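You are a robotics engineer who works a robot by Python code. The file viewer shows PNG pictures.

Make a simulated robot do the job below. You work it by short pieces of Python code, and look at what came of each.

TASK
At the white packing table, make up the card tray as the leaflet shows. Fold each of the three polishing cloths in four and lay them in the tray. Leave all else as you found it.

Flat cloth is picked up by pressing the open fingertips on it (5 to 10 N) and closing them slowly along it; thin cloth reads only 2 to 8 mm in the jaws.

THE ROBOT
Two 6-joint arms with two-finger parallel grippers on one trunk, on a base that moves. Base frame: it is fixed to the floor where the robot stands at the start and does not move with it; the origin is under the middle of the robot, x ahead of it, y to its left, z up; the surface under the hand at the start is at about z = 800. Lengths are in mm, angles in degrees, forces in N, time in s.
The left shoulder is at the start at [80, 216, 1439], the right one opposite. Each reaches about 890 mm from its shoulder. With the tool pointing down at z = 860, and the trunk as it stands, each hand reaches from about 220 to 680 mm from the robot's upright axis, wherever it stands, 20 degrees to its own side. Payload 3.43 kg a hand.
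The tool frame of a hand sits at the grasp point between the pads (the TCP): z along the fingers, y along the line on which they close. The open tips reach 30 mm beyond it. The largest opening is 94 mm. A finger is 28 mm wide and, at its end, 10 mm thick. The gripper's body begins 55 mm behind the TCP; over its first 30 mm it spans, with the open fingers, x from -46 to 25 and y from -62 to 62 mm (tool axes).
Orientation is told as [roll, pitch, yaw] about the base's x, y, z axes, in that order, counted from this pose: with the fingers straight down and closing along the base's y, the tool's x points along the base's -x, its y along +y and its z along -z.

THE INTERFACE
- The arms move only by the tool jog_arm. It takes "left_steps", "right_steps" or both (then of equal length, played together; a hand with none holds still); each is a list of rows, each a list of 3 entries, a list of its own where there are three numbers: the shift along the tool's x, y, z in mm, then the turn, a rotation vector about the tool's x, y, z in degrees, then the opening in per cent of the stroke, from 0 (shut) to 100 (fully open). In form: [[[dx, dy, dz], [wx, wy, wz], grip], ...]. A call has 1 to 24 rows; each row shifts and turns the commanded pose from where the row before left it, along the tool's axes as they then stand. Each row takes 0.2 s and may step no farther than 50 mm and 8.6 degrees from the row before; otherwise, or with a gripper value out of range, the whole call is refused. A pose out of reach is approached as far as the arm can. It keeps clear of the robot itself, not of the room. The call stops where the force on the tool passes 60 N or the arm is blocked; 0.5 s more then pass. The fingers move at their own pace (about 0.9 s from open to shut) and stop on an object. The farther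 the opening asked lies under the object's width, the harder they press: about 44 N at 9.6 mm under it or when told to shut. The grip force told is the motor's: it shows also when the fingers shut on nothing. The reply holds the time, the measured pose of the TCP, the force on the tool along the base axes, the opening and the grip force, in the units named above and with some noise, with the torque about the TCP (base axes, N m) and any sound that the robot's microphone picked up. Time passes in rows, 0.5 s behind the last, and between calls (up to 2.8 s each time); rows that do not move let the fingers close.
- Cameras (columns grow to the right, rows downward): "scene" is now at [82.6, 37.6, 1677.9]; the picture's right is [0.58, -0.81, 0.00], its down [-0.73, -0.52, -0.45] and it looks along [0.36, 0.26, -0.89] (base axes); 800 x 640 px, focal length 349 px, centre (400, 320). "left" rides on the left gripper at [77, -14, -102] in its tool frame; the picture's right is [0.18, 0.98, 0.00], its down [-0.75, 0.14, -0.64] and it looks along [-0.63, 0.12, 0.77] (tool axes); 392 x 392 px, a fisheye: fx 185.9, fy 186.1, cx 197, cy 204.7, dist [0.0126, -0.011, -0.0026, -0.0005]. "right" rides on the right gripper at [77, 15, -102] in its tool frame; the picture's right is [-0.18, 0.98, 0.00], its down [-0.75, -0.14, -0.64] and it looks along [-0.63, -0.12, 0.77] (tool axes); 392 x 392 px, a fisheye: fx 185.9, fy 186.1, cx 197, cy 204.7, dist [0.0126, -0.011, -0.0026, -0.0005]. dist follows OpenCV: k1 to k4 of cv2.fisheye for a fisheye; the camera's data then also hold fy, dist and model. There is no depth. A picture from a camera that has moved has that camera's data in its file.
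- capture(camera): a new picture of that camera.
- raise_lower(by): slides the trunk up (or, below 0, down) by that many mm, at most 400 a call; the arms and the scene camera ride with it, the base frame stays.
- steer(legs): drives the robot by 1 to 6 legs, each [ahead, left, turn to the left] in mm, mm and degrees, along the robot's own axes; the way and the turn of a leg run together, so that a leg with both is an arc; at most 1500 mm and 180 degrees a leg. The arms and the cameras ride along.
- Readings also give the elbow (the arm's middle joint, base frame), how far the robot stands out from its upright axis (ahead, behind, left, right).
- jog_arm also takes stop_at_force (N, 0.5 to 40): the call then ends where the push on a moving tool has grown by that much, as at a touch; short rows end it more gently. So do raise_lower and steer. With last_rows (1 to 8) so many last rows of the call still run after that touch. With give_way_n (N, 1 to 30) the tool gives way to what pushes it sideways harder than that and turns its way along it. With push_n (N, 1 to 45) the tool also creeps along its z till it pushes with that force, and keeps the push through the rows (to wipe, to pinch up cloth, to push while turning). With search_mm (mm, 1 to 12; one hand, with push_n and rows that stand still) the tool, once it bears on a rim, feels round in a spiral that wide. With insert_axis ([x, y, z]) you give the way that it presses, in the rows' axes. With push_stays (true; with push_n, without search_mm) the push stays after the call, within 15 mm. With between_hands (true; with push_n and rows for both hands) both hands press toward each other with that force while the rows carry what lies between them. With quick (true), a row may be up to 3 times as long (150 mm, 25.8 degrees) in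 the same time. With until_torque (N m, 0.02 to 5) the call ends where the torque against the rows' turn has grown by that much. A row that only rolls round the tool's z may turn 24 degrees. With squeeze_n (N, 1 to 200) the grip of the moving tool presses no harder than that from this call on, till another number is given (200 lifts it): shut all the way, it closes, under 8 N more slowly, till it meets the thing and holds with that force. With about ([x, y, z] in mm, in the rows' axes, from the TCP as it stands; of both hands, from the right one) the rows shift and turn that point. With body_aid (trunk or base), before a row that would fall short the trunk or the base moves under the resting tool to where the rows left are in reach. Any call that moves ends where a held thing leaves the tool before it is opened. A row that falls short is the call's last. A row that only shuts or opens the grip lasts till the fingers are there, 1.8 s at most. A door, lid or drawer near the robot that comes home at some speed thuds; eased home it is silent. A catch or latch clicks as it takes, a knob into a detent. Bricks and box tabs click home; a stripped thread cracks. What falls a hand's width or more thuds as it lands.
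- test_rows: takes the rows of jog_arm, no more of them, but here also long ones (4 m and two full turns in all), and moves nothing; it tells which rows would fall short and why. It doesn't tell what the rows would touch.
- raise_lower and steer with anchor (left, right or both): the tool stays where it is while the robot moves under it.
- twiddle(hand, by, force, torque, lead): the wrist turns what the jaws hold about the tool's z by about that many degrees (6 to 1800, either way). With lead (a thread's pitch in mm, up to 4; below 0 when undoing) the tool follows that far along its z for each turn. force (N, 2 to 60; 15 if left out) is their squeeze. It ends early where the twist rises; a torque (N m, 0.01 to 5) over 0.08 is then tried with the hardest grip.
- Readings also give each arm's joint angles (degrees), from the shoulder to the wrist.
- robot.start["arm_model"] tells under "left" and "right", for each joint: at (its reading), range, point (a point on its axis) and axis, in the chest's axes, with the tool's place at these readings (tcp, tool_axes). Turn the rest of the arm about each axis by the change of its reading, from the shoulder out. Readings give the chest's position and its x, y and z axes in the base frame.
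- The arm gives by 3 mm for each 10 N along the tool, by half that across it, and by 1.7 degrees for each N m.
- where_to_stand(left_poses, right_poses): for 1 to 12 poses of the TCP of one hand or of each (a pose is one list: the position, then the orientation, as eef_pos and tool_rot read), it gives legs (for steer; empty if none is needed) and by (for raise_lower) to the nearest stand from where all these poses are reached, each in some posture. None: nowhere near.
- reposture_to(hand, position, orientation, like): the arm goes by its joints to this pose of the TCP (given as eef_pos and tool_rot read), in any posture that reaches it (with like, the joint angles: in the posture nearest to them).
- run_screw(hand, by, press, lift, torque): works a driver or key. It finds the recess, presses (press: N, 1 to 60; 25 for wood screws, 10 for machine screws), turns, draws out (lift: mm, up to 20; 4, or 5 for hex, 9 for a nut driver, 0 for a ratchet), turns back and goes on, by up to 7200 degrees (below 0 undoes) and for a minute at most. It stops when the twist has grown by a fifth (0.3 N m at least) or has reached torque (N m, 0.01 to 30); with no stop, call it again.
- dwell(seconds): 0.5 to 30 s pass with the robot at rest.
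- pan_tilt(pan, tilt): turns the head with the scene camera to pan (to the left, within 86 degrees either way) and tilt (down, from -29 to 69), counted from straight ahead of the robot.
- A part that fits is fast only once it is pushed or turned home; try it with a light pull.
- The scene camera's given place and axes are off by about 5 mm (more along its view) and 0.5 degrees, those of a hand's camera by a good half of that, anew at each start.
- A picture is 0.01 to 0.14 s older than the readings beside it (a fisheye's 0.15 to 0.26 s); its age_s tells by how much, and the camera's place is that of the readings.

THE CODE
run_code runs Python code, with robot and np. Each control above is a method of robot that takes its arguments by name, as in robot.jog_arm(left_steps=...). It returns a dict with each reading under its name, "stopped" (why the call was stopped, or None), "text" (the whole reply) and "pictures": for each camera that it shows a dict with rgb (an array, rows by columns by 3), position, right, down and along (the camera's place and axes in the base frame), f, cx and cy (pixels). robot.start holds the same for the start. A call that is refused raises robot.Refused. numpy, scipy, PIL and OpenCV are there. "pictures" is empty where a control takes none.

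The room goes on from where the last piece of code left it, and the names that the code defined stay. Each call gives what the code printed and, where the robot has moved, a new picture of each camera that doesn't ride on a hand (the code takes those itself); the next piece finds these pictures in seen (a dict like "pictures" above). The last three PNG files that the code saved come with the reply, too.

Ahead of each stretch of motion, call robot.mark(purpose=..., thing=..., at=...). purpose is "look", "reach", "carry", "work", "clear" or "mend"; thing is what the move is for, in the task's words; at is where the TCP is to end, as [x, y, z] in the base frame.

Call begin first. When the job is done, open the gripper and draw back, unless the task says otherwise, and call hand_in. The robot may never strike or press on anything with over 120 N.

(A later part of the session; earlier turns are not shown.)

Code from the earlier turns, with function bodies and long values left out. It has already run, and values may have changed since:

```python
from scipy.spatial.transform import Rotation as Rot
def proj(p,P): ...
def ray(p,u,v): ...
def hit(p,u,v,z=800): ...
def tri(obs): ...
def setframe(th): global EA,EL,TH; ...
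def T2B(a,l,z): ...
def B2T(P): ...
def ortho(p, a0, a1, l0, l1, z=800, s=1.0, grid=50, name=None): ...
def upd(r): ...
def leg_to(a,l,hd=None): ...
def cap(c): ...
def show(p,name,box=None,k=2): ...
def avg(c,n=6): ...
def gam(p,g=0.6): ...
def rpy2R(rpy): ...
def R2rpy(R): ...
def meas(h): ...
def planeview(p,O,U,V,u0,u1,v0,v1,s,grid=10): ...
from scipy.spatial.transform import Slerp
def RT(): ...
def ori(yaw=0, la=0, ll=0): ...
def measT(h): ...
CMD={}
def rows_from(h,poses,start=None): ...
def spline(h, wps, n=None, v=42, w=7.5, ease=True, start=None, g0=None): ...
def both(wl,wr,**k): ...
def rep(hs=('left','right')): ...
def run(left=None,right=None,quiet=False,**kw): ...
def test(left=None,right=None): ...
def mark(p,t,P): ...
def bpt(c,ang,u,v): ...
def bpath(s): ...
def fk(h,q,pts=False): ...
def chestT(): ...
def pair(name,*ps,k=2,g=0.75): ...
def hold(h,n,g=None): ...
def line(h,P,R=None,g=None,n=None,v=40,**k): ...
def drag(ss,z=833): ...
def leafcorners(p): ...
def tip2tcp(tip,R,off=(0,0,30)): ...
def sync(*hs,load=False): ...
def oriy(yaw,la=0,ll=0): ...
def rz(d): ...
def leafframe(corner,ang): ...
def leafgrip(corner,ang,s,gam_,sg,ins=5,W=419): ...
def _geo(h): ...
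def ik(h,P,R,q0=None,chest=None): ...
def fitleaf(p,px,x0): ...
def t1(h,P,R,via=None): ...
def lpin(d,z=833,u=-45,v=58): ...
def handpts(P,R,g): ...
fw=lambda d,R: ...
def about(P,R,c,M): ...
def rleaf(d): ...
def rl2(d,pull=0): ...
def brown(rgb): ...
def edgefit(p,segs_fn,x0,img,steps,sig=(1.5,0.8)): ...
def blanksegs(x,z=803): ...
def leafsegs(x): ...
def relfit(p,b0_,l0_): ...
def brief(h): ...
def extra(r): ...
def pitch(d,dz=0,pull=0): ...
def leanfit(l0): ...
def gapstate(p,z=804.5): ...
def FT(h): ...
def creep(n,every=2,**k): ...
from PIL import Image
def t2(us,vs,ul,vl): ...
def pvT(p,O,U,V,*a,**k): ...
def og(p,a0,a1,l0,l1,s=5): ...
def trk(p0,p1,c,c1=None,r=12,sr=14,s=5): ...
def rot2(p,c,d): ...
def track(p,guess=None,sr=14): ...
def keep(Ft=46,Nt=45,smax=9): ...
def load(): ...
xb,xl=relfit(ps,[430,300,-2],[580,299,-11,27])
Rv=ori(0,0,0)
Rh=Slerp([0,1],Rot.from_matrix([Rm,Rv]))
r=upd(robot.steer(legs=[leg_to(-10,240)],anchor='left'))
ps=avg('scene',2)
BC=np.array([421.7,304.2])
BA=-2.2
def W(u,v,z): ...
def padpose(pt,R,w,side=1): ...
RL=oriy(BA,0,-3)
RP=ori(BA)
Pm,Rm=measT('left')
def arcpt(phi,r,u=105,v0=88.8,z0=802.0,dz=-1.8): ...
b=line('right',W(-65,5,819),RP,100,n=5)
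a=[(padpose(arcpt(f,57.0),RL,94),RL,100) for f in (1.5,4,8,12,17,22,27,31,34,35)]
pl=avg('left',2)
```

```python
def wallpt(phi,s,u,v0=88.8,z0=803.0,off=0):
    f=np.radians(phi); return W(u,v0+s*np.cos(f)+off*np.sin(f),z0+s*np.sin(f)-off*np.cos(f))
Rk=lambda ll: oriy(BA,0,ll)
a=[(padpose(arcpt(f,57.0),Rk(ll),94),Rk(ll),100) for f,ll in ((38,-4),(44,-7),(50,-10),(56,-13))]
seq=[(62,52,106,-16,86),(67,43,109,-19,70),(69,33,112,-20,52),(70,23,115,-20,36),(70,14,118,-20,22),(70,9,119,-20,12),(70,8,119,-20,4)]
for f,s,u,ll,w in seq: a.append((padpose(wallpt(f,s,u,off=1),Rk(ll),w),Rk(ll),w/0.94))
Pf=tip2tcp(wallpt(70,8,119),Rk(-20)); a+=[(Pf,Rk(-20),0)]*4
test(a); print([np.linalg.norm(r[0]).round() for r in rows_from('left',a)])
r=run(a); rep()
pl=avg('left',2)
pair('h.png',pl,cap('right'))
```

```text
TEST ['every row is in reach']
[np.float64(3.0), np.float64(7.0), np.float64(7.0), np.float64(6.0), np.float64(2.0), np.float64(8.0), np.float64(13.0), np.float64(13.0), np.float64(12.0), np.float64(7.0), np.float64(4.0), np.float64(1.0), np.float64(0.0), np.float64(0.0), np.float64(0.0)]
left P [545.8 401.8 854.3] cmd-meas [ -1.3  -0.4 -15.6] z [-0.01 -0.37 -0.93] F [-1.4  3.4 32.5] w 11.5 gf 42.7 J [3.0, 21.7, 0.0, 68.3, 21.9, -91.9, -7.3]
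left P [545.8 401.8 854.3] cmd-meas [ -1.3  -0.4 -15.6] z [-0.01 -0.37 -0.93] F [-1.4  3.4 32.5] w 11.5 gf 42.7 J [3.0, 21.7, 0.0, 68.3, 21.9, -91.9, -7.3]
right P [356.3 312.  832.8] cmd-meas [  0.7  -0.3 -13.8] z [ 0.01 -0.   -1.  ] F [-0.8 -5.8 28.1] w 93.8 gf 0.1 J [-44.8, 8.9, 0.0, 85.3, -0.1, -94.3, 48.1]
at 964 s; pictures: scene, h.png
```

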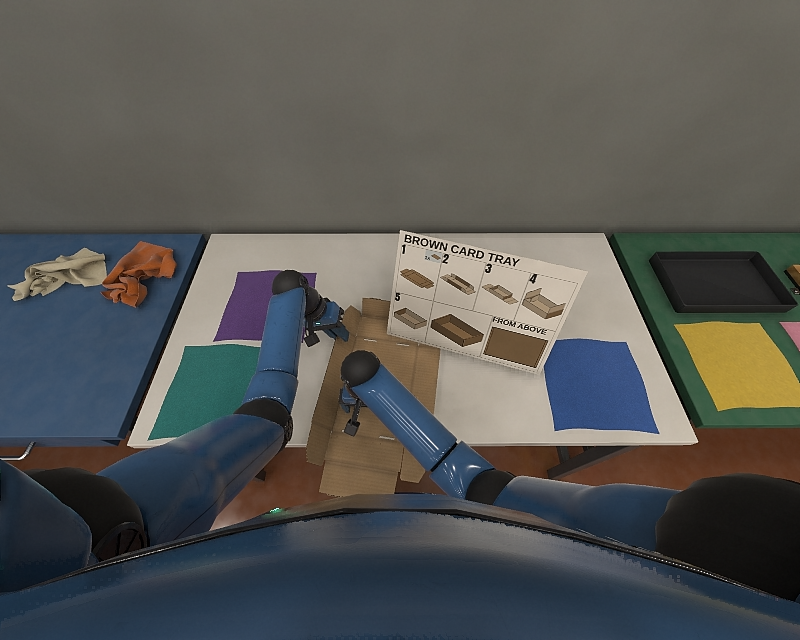

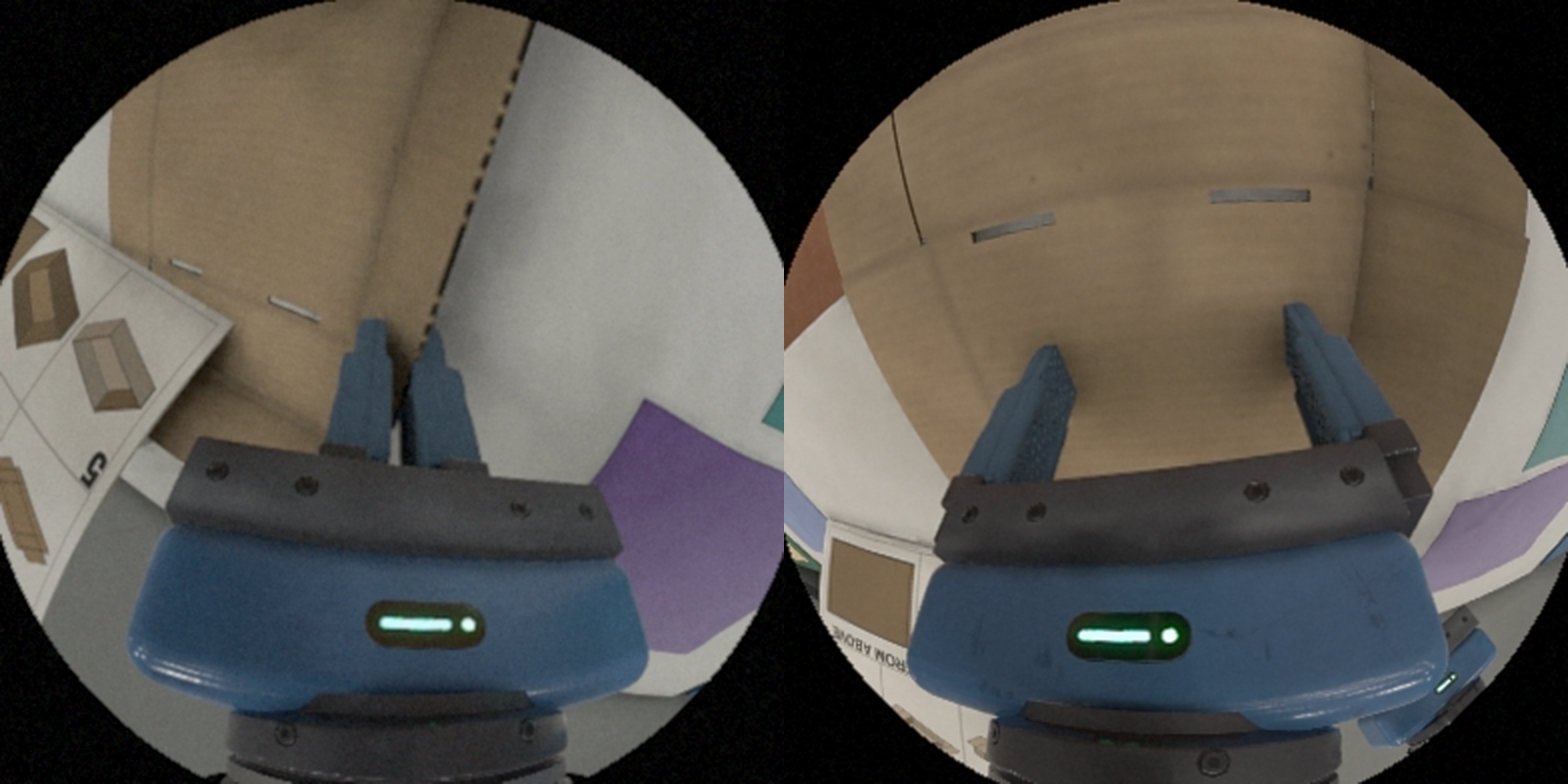

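```python
mark('mend','card tray (ease the press on the left long wall)',measT('left')[0])
Pm,Rm=measT('left')
run(line('left',Pm+[0,0,0.5],CMD['left'][1],0,n=4))
pl=avg('left',3); pr=avg('right',3); ps=avg('scene',2)
ortho(gam(pl,.7),420,660,200,460,z=803,s=4,grid=10,name='l.png')
ortho(gam(pr,.7),230,460,130,480,z=803,s=3,grid=10,name='r.png')
ortho(ps,200,760,-300,560,z=803,s=1.3,name='o.png')
```

```text
left P [544.9 399.4 859.7] cmd-meas [ 0.9  2.3 -4.9] z [-0.02 -0.36 -0.93] F [-0.9 -5.6 11.1] w 8.0 gf 27.8 J [2.5, 21.2, 0.0, 70.4, 21.4, -93.5, -5.4]
at 970 s; pictures: scene, l.png, r.png, o.png
```

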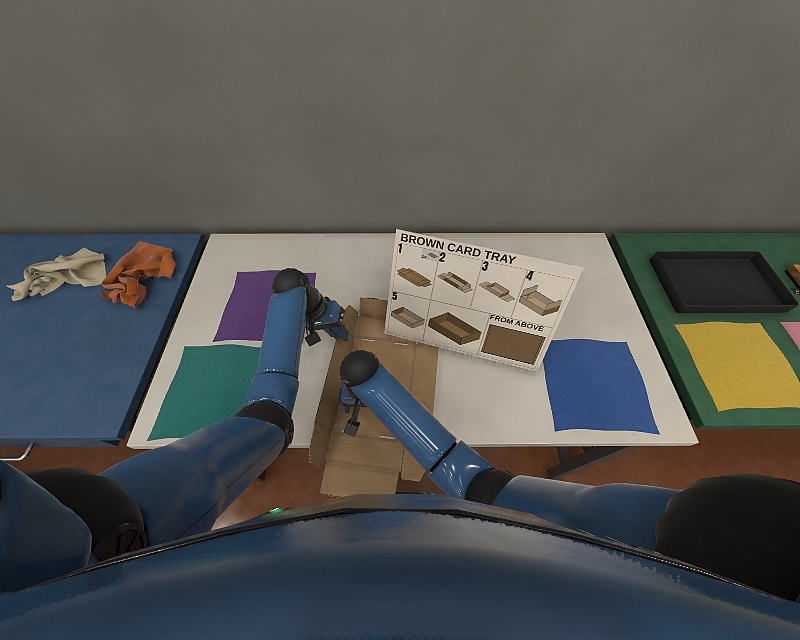

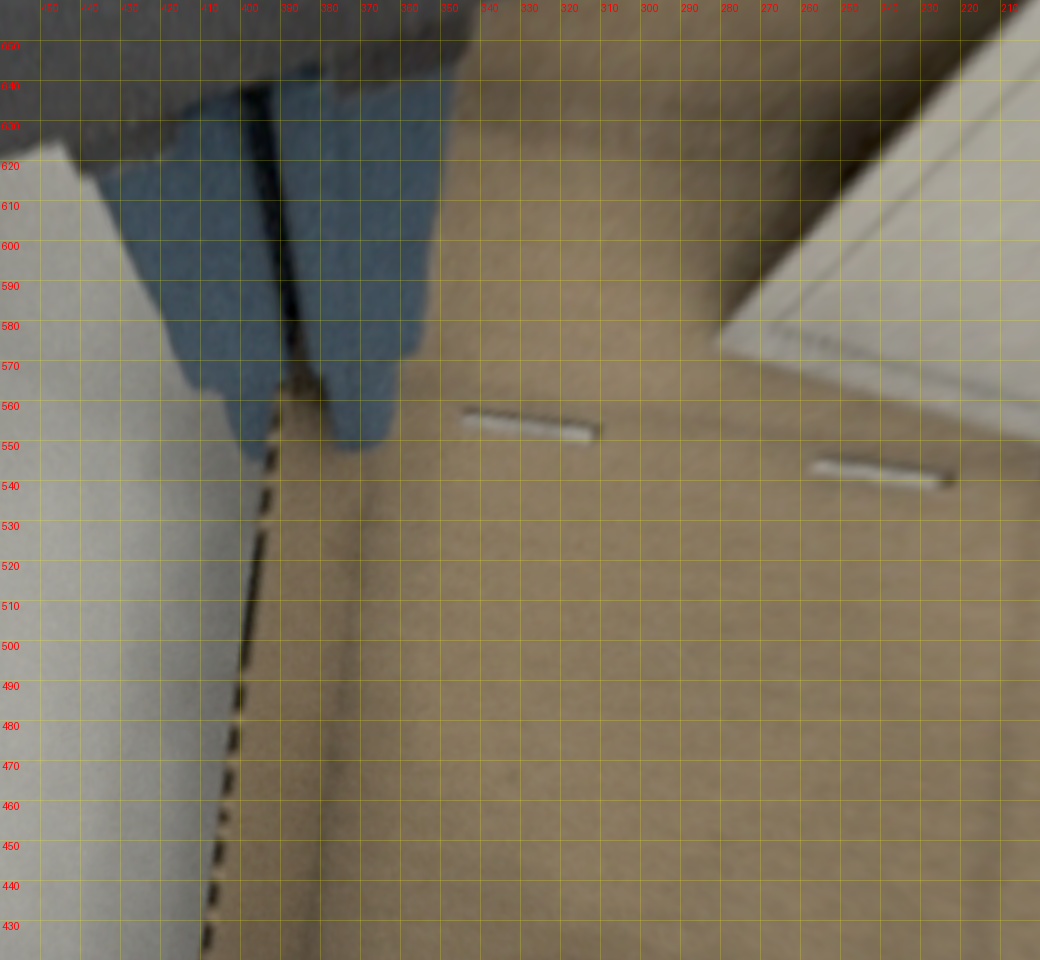

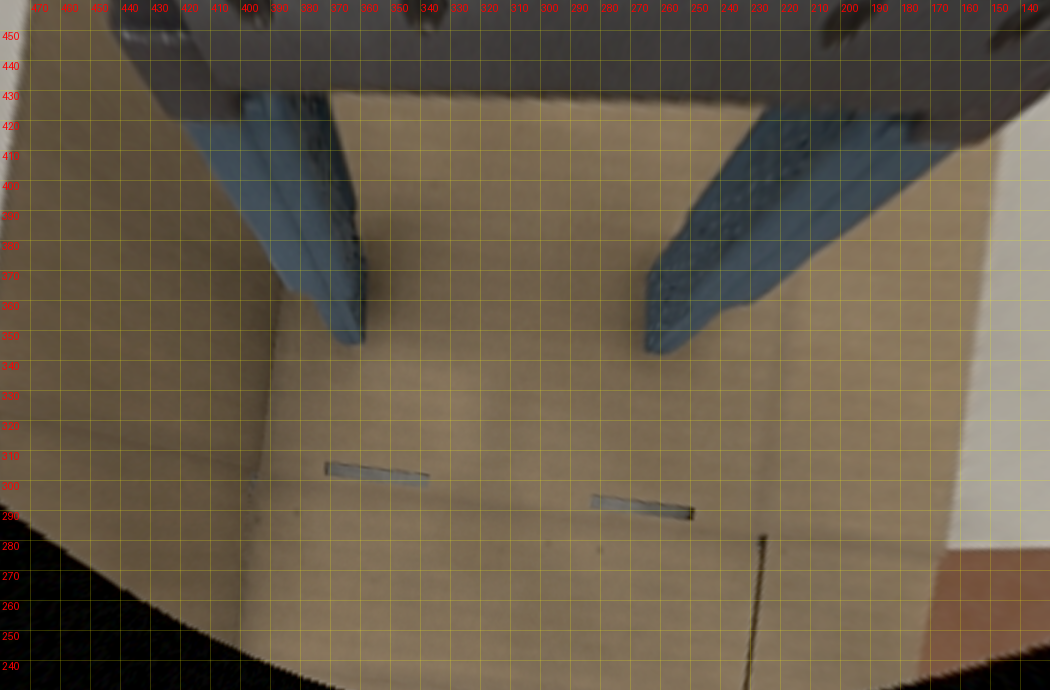

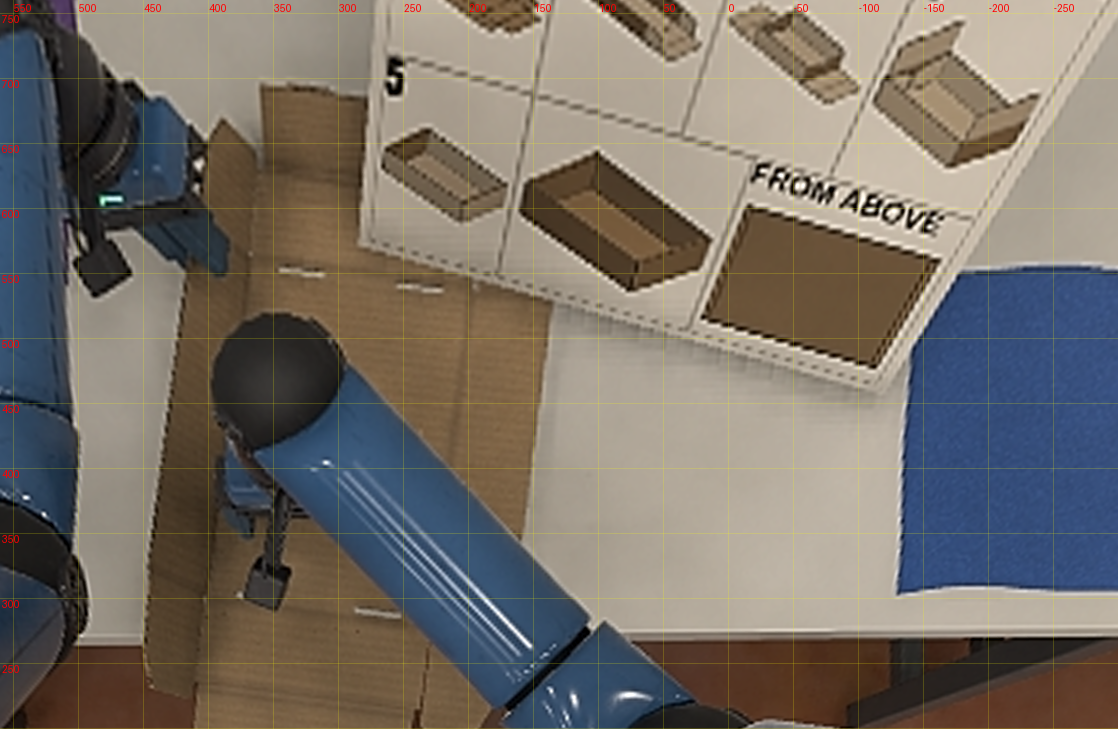

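```python
BC=np.array([422.3,297.]); BA=-6.7
mark('work','card tray (hold the left long wall at its crease)',tip2tcp(wallpt(70,8,119),Rk(-20)))
a=line('left',tip2tcp(wallpt(71,34,111,z0=802.5),Rk(-20)),Rk(-20),0,n=4)
run(a+[a[-1]])
a=[(CMD['left'][0],CMD['left'][1],13)]*2+line('left',tip2tcp(wallpt(71,8,118,z0=802.5),Rk(-21)),Rk(-21),13,n=6)
run(a)
Pf=tip2tcp(wallpt(70,8,118,z0=802.5),Rk(-20))
run([(Pf,Rk(-20),0)]*3); rep()
pl=avg('left',2); pr=cap('right')
pair('h.png',pl,pr)
```

```text
left P [544.2 393.  865.1] cmd-meas [ 1.2  0.4 -2.3] z [-0.03 -0.35 -0.94] F [-2.9  1.5  5.1] w 2.1 gf 44.5 J [1.4, 21.4, 0.0, 71.2, 20.7, -94.9, -7.0]
left P [550.5 394.2 851. ] cmd-meas [  0.9  -9.5 -12.9] z [-0.04 -0.35 -0.94] F [-5.7 23.3 27.7] w 15.4 gf 14.9 J [1.2, 23.8, 0.0, 64.8, 20.4, -91.6, -8.5]
left P [549.9 389.2 856.1] cmd-meas [  1.5  -4.8 -17.9] z [-0.04 -0.36 -0.93] F [-8.3 14.  37.7] w 9.8 gf 43.7 J [1.0, 23.9, 0.0, 65.1, 21.1, -92.3, -9.3]
left P [549.9 389.2 856.1] cmd-meas [  1.5  -4.8 -17.9] z [-0.04 -0.36 -0.93] F [-8.3 14.  37.7] w 9.8 gf 43.7 J [1.0, 23.9, 0.0, 65.1, 21.1, -92.3, -9.3]
right P [355.9 311.6 832.8] cmd-meas [  1.    0.1 -13.8] z [ 0.01 -0.   -1.  ] F [ 2.3 -7.4 26.7] w 94.1 gf 0.3 J [-44.6, 8.8, 0.0, 85.3, -0.1, -94.1, 48.1]
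at 978 s; pictures: scene, h.png
```

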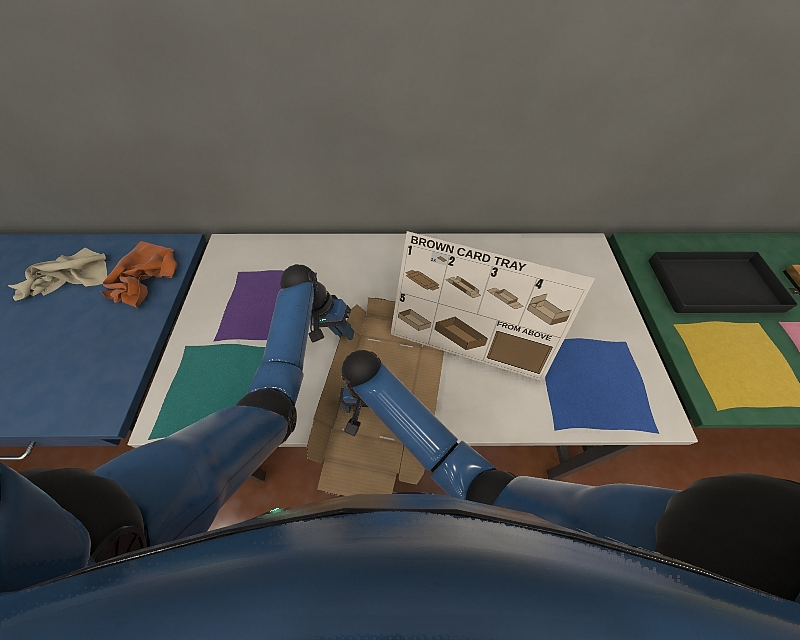

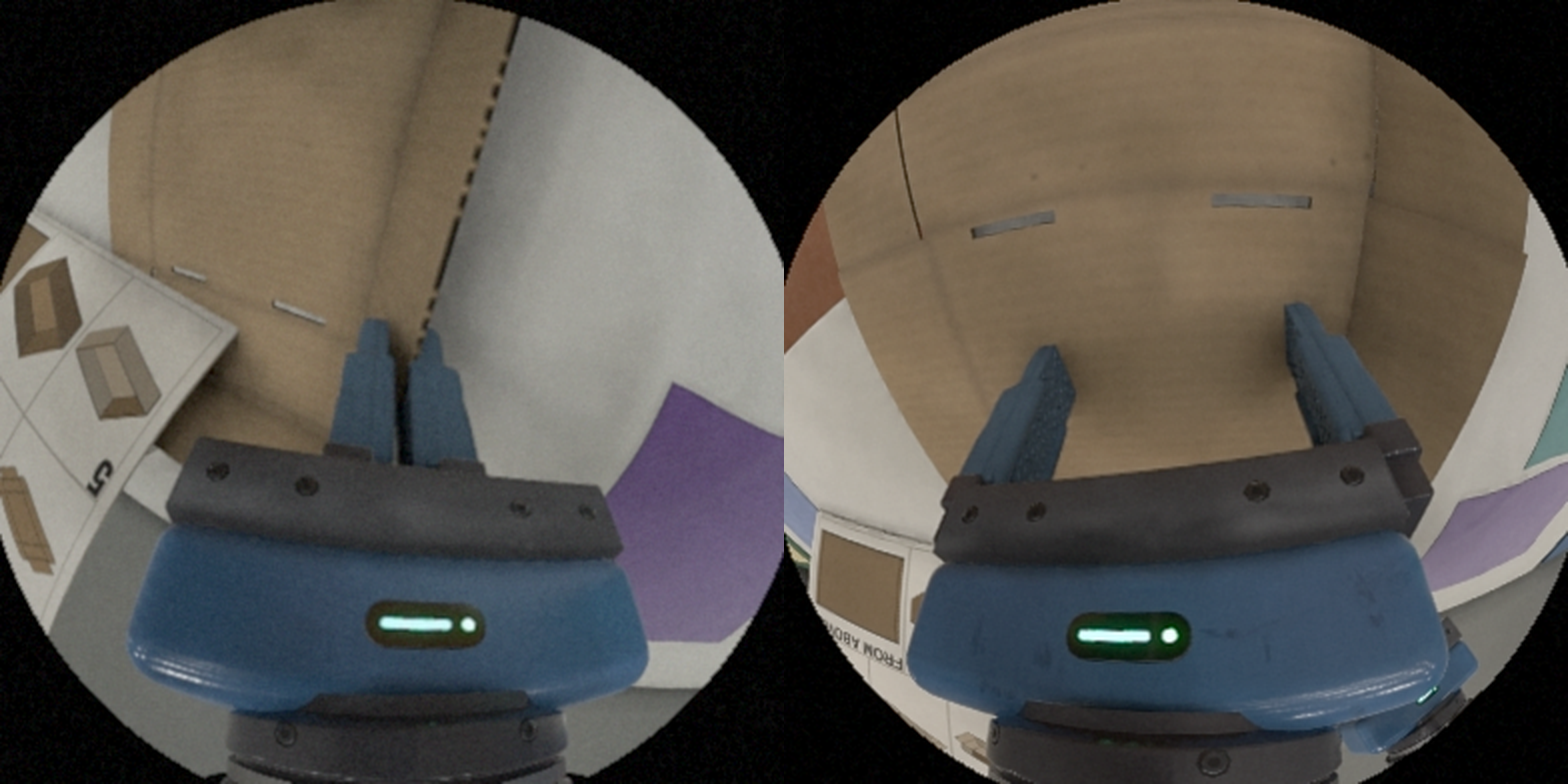

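```python
mark('mend','card tray (ease the press on the left long wall)',measT('left')[0]+[0,0,7])
Pm,Rm=measT('left')
run(line('left',Pm+[0,-2,7.5],CMD['left'][1],0,n=5))
pl=avg('left',3); pr=avg('right',3); ps=avg('scene',2)
A=ortho(gam(pl,.7),480,620,190,420,z=803,s=4,grid=10); B=ortho(gam(pr,.7),250,340,200,430,z=803,s=4,grid=10)
I=Image.new('RGB',(A.width,A.height+B.height)); I.paste(A,(0,0)); I.paste(B,(0,A.height)); I.save('l.png')
ortho(ps,200,760,-300,560,z=803,s=1.3,name='o.png')
Pm,Rm=measT('left'); print(Pm+30*Rm[:,2])
```

```text
left P [547.8 384.6 864.9] cmd-meas [ 2.1  2.5 -1.3] z [-0.04 -0.36 -0.93] F [-2.4 -5.4  2.9] w 2.8 gf 44.0 J [0.5, 22.5, 0.0, 69.3, 21.0, -94.6, -7.5]
[546.54151315 373.90131688 836.91245968]
at 985 s; pictures: scene, l.png, o.png
```

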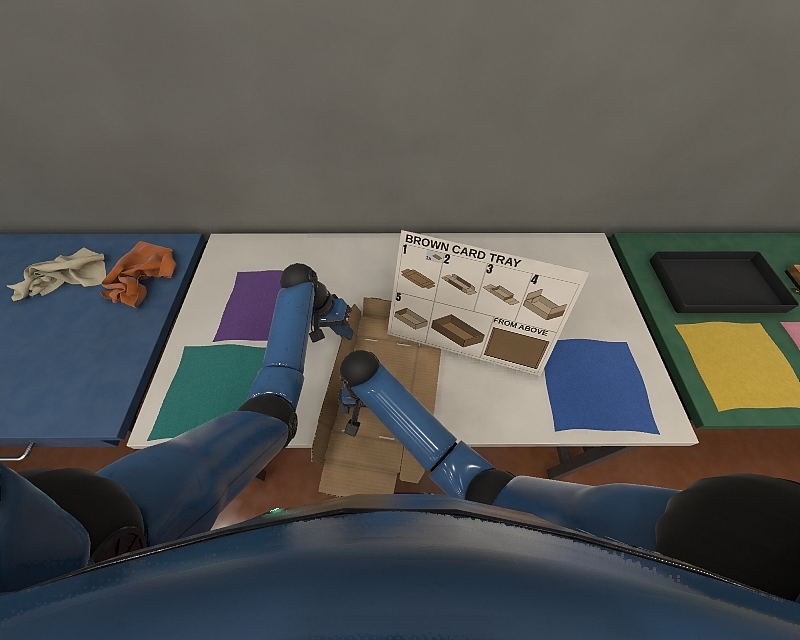

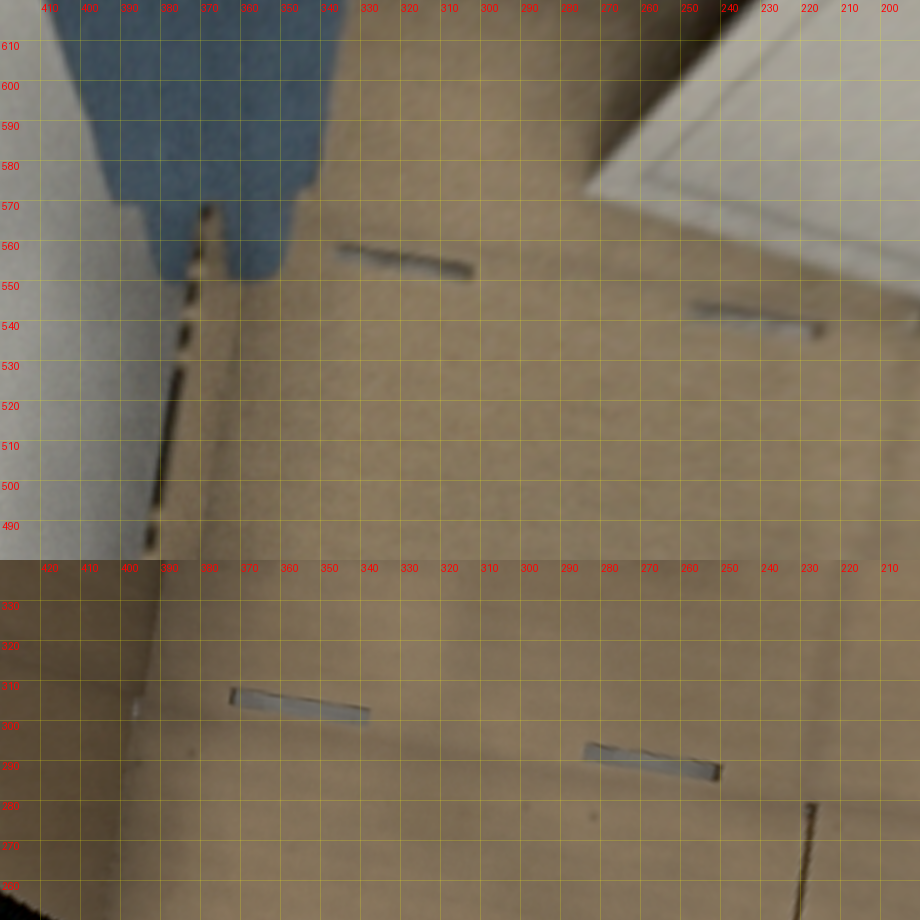

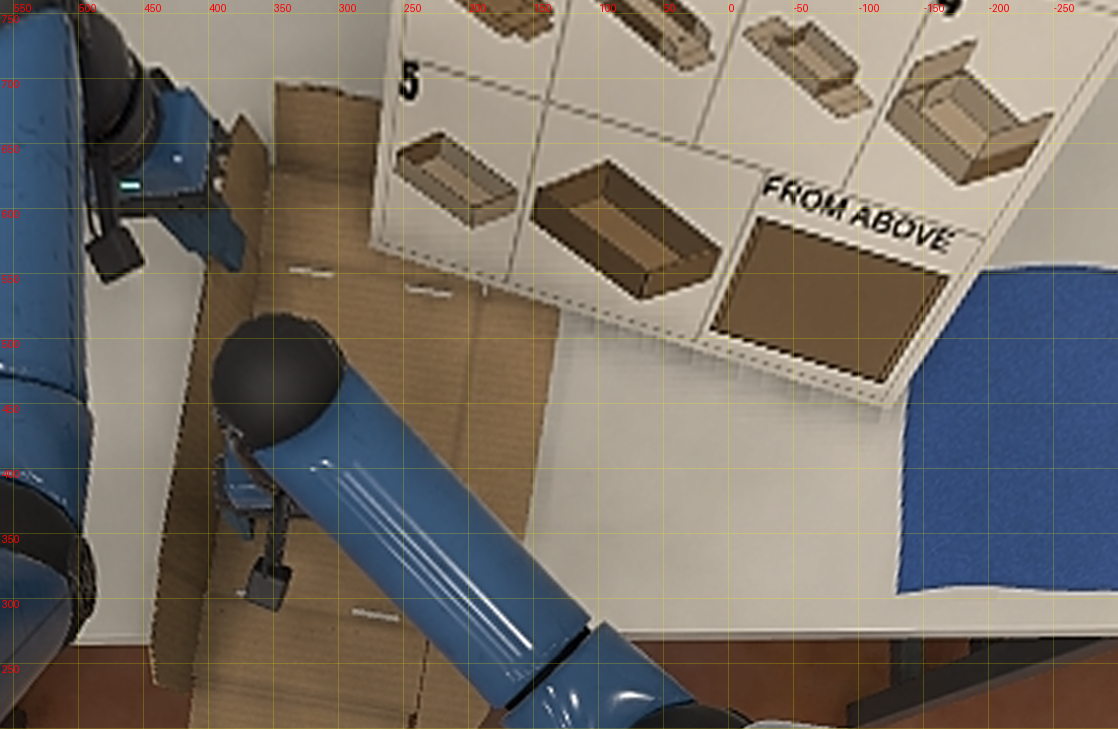

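```python
BC=np.array([422.,293.3]); BA=-8.4
mark('mend','card tray (hold the left long wall at its crease)',tip2tcp(wallpt(72,9,118),Rk(-18)))
a=[]
for s,u,ll,w in ((35,111,-23,10),(35,112,-27,20),(34,113,-31,28),(32,114,-34,30),(30,115,-35,30)):
    a.append((padpose(wallpt(75,s,u,z0=802.5,off=1),Rk(ll),w),Rk(ll),w/0.94))
run(a,quiet=True)
a=line('left',padpose(wallpt(75,11,118,z0=802.5,off=1),Rk(-35),30),Rk(-35),30/0.94,n=5)
r=run(a,stop_at_force=8)
if not r['stopped']:
    a=[]
    for ph,s,ll,w in ((74,10,-30,24),(73,9.5,-24,16),(72,9,-20,8)):
        a.append((padpose(wallpt(ph,s,118,z0=802.5,off=1),Rk(ll),w),Rk(ll),w/0.94))
    Pf=tip2tcp(wallpt(71,8.5,118,z0=802.5),Rk(-19))
    run(a+[(Pf,Rk(-19),0)]*3)
rep()
pl=avg('left',2); pr=cap('right')
pair('h.png',pl,pr)
```

```text
left P [553.  374.1 846.5] cmd-meas [-0.  -1.6 -0.5] z [-0.08 -0.56 -0.82] F [2.9 3.4 1.8] w 30.4 gf 1.7 J [4.1, 26.7, 0.0, 55.3, 33.9, -90.4, -14.8]
left P [552.6 373.3 841.9] cmd-meas [ 0.9  3.  -3. ] z [-0.05 -0.34 -0.94] F [ 0.2 -5.8  7.5] w 6.3 gf 43.8 J [-1.2, 24.1, 0.0, 62.9, 19.8, -89.7, -8.5]
left P [552.6 373.3 841.9] cmd-meas [ 0.9  3.  -3. ] z [-0.05 -0.34 -0.94] F [ 0.2 -5.8  7.5] w 6.3 gf 43.8 J [-1.2, 24.1, 0.0, 62.9, 19.8, -89.7, -8.5]
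right P [358.3 313.6 833.1] cmd-meas [ -1.3  -1.9 -14.1] z [ 0.01 -0.   -1.  ] F [-0.9  0.  30.5] w 94.1 gf 0.1 J [-45.0, 9.0, 0.0, 85.4, -0.2, -94.3, 46.8]
at 992 s; pictures: scene, h.png
```

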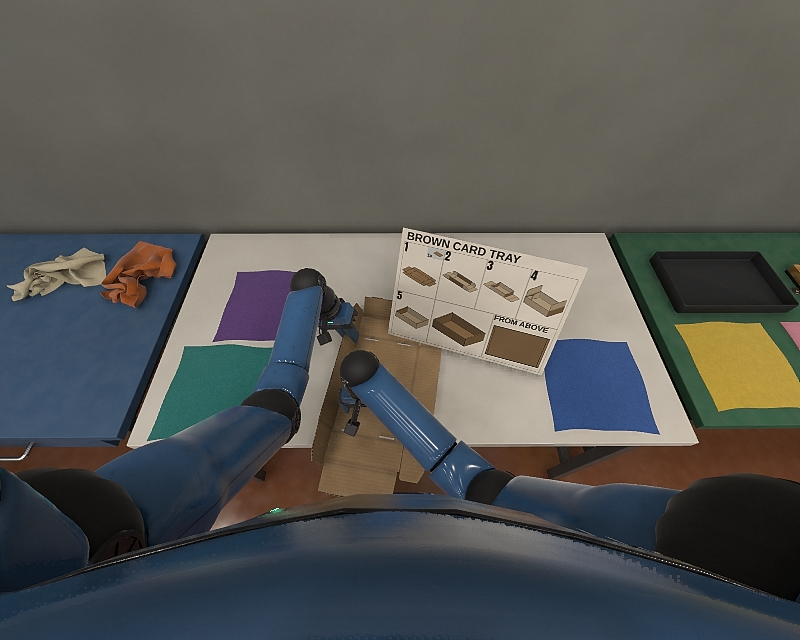

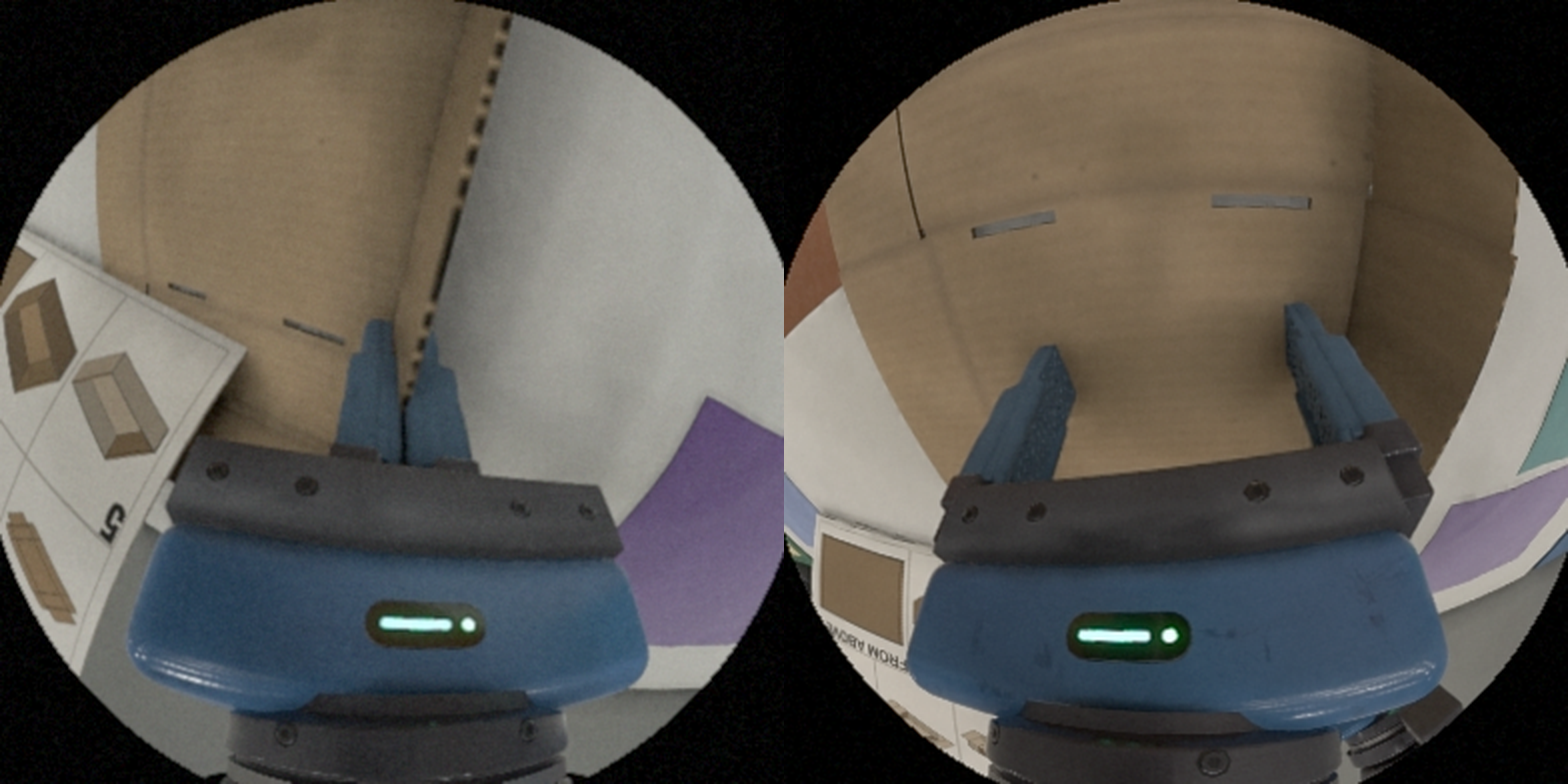

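```python
PL,RL_=measT('left'); PL=PL+[0,-2.5,1.5]; RL_=CMD['left'][1]; PR,RR_=CMD['right']; PR=np.array([358.3,313.6,824.5])
c=np.array([551,361,803.])
def rig(P,R,d,sh): 
    P2,R2=about(P,R,c,rz(d)); return P2+np.array([*sh,0]),R2
wl=[(*rig(PL,RL_,d,sh),0) for d,sh in ((0,(0,0)),(2,(0,20)),(14.4,(0,27)))]
wr=[(*rig(PR,RR_,d,sh),100) for d,sh in ((0,(0,0)),(2,(0,20)),(14.4,(0,27)))]
mark('mend','card blank and leaflet (turn them clear of the blue cloth)',wl[-1][0])
a,b=both(wl,wr,v=8,w=1.6); print(len(a)); test(a,b)
r=run(a,b)
pl=avg('left',3); pr=avg('right',2); ps=avg('scene',2)
A=ortho(gam(pl,.7),480,640,190,420,z=803,s=4,grid=10); B=ortho(gam(pr,.7),250,340,200,430,z=803,s=4,grid=10)
I=Image.new('RGB',(A.width,A.height+B.height)); I.paste(A,(0,0)); I.paste(B,(0,A.height)); I.save('l.png')
ortho(ps,200,760,-300,560,z=803,s=1.3,name='o.png')
print(xl); xb,xl=relfit(ps,[425,285,6],[590,300,-3,29])
```

```text
13
TEST ['every row is in reach']
left P [550.5 397.8 842.8] cmd-meas [-0.3  0.   0.6] z [ 0.03 -0.33 -0.94] F [ 3.9  0.4 -2.4] w 6.6 gf 43.8 J [1.3, 20.2, 0.0, 69.6, 19.2, -88.3, 3.0]
right P [376.3 297.9 833.4] cmd-meas [-0.2 -3.8 -8.9] z [ 0.01  0.   -1.  ] F [-4.4  2.8 19. ] w 93.8 gf 0.0 J [-41.7, 9.0, 0.0, 85.7, -0.1, -94.2, 28.9]
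[573.86530653 303.33994687 -10.64593435  30.54391478]
[432.3 291.7   3.9] [599.2 305.3  -3.6  27.6] rel 7.5 corner u,v 167.4 2.4
at 1000 s; pictures: scene, l.png, o.png
```

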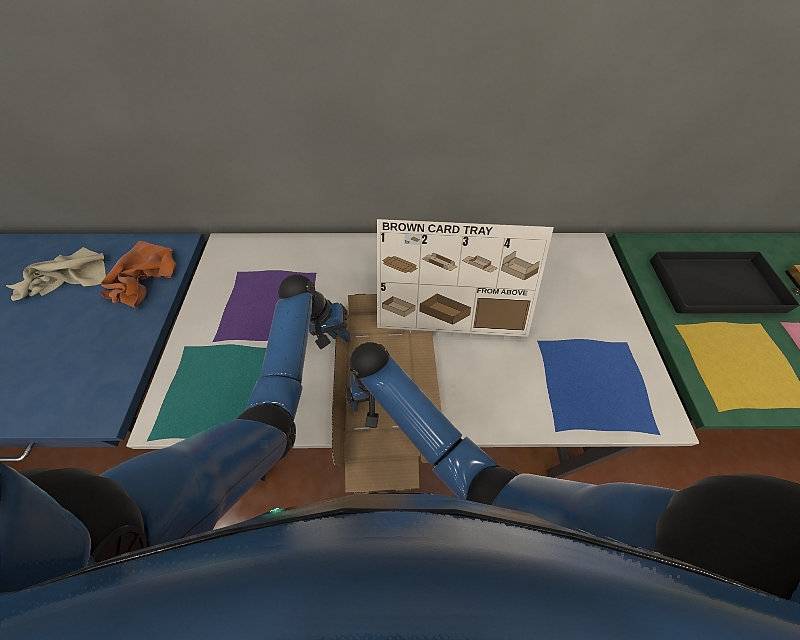

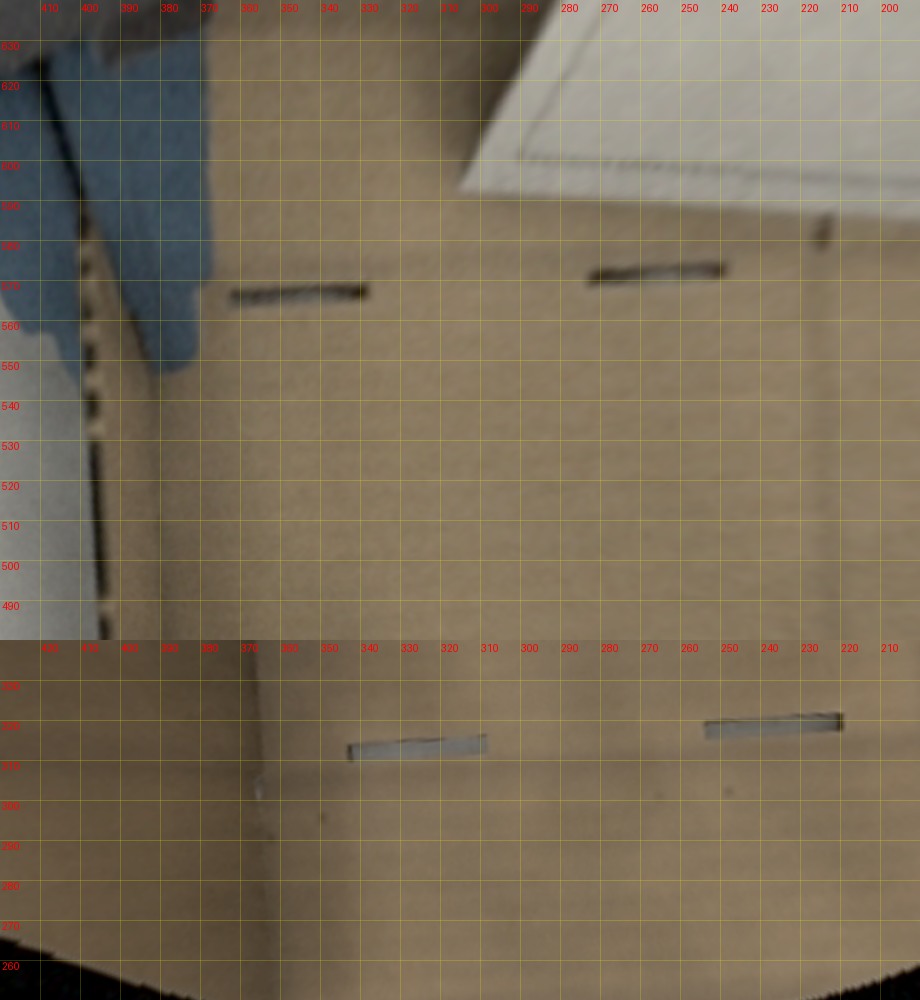

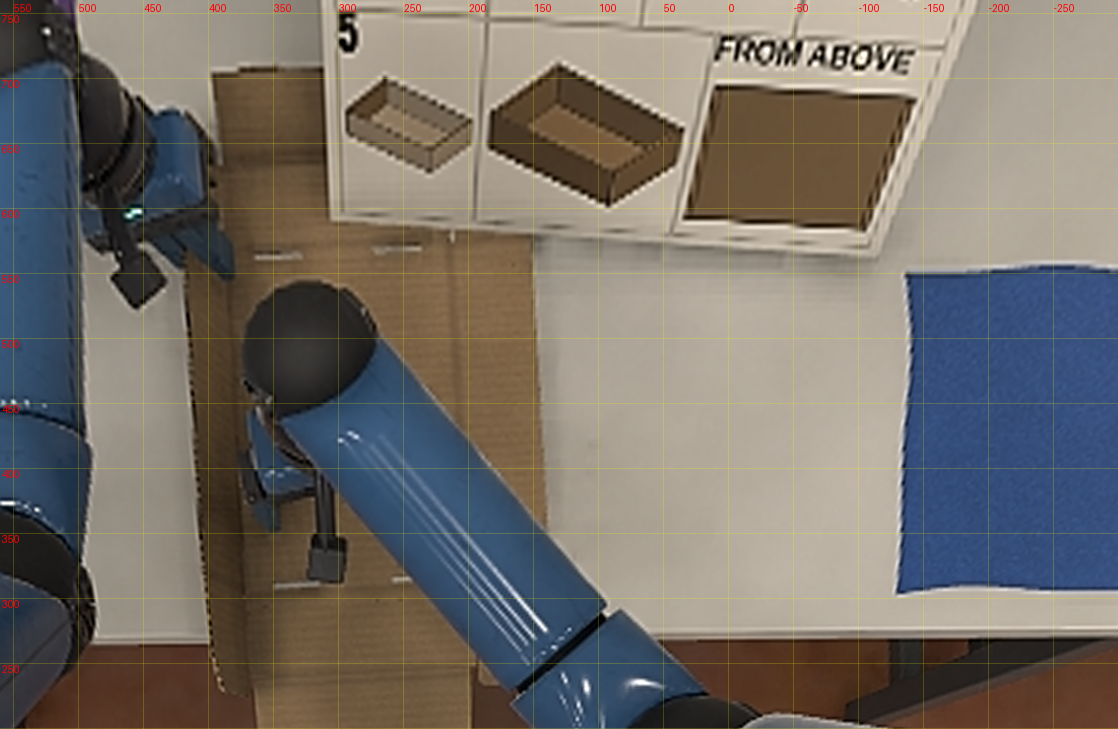

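```python
BC=np.array([442.7,291.7]); BA=3.9
LEAN=np.radians(27.6); cor=np.array([592.,305,807]); ang=-3.8
O,eL,e2,nb=leafframe(cor,ang); nh=np.array([np.cos(np.radians(ang)),np.sin(np.radians(ang)),0])
RH=oriy(ang-10,10,0)
def hookP(x,y,z): return O+eL*x+nh*y+np.array([0,0,z-807])-RH@np.array([-14,47,30])
PH=hookP(5,17,815.5); print(PH,ik('right',PH,RH))
Pc,Rc=CMD['right']
b=spline('right',[(np.array([Pc[0]+4,Pc[1]-3,850]),Rc,100),(hookP(0,-60,830),RH,100),(hookP(5,-8,818),RH,100)],v=34)
test(None,b+[(PH,RH,100)])
mark('mend','leaflet (hook its left edge)',PH)
r=run(None,b)
pl=avg('left',3); pr=avg('right',3)
A=ortho(gam(pl,.7),520,640,190,420,z=807,s=4,grid=10); B=ortho(gam(pr,.7),520,640,190,420,z=807,s=4,grid=10)
I=Image.new('RGB',(A.width,A.height+B.height)); I.paste(A,(0,0)); I.paste(B,(0,A.height)); I.save('l.png')
pair('h.png',pl,pr); rep()
```

```text
[579.63452306 267.75040126 842.6131581 ] (array([-27.86459755,  33.52477842,   0.        ,  49.32590682,
        -6.80035617, -75.53250832,  42.98031214]), np.float64(0.0))
TEST ['every row is in reach']
right P [554.5 269.  844.9] cmd-meas [0.2 0.4 0.2] z [ 0.17 -0.04 -0.98] F [-0.6 -0.8 -0.8] w 94.1 gf 0.1 J [-29.3, 28.1, 0.0, 59.1, -6.9, -79.9, 44.0]
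left P [551.7 397.9 844. ] cmd-meas [-1.6 -0.  -0.6] z [ 0.03 -0.33 -0.94] F [2.2 1.8 5.1] w 6.3 gf 44.2 J [1.3, 20.2, 0.0, 69.9, 19.3, -88.6, 3.9]
right P [554.5 269.  844.9] cmd-meas [0.2 0.4 0.2] z [ 0.17 -0.04 -0.98] F [-0.6 -0.8 -0.8] w 94.1 gf 0.1 J [-29.3, 28.1, 0.0, 59.1, -6.9, -79.9, 44.0]
at 1008 s; pictures: scene, l.png, h.png
```

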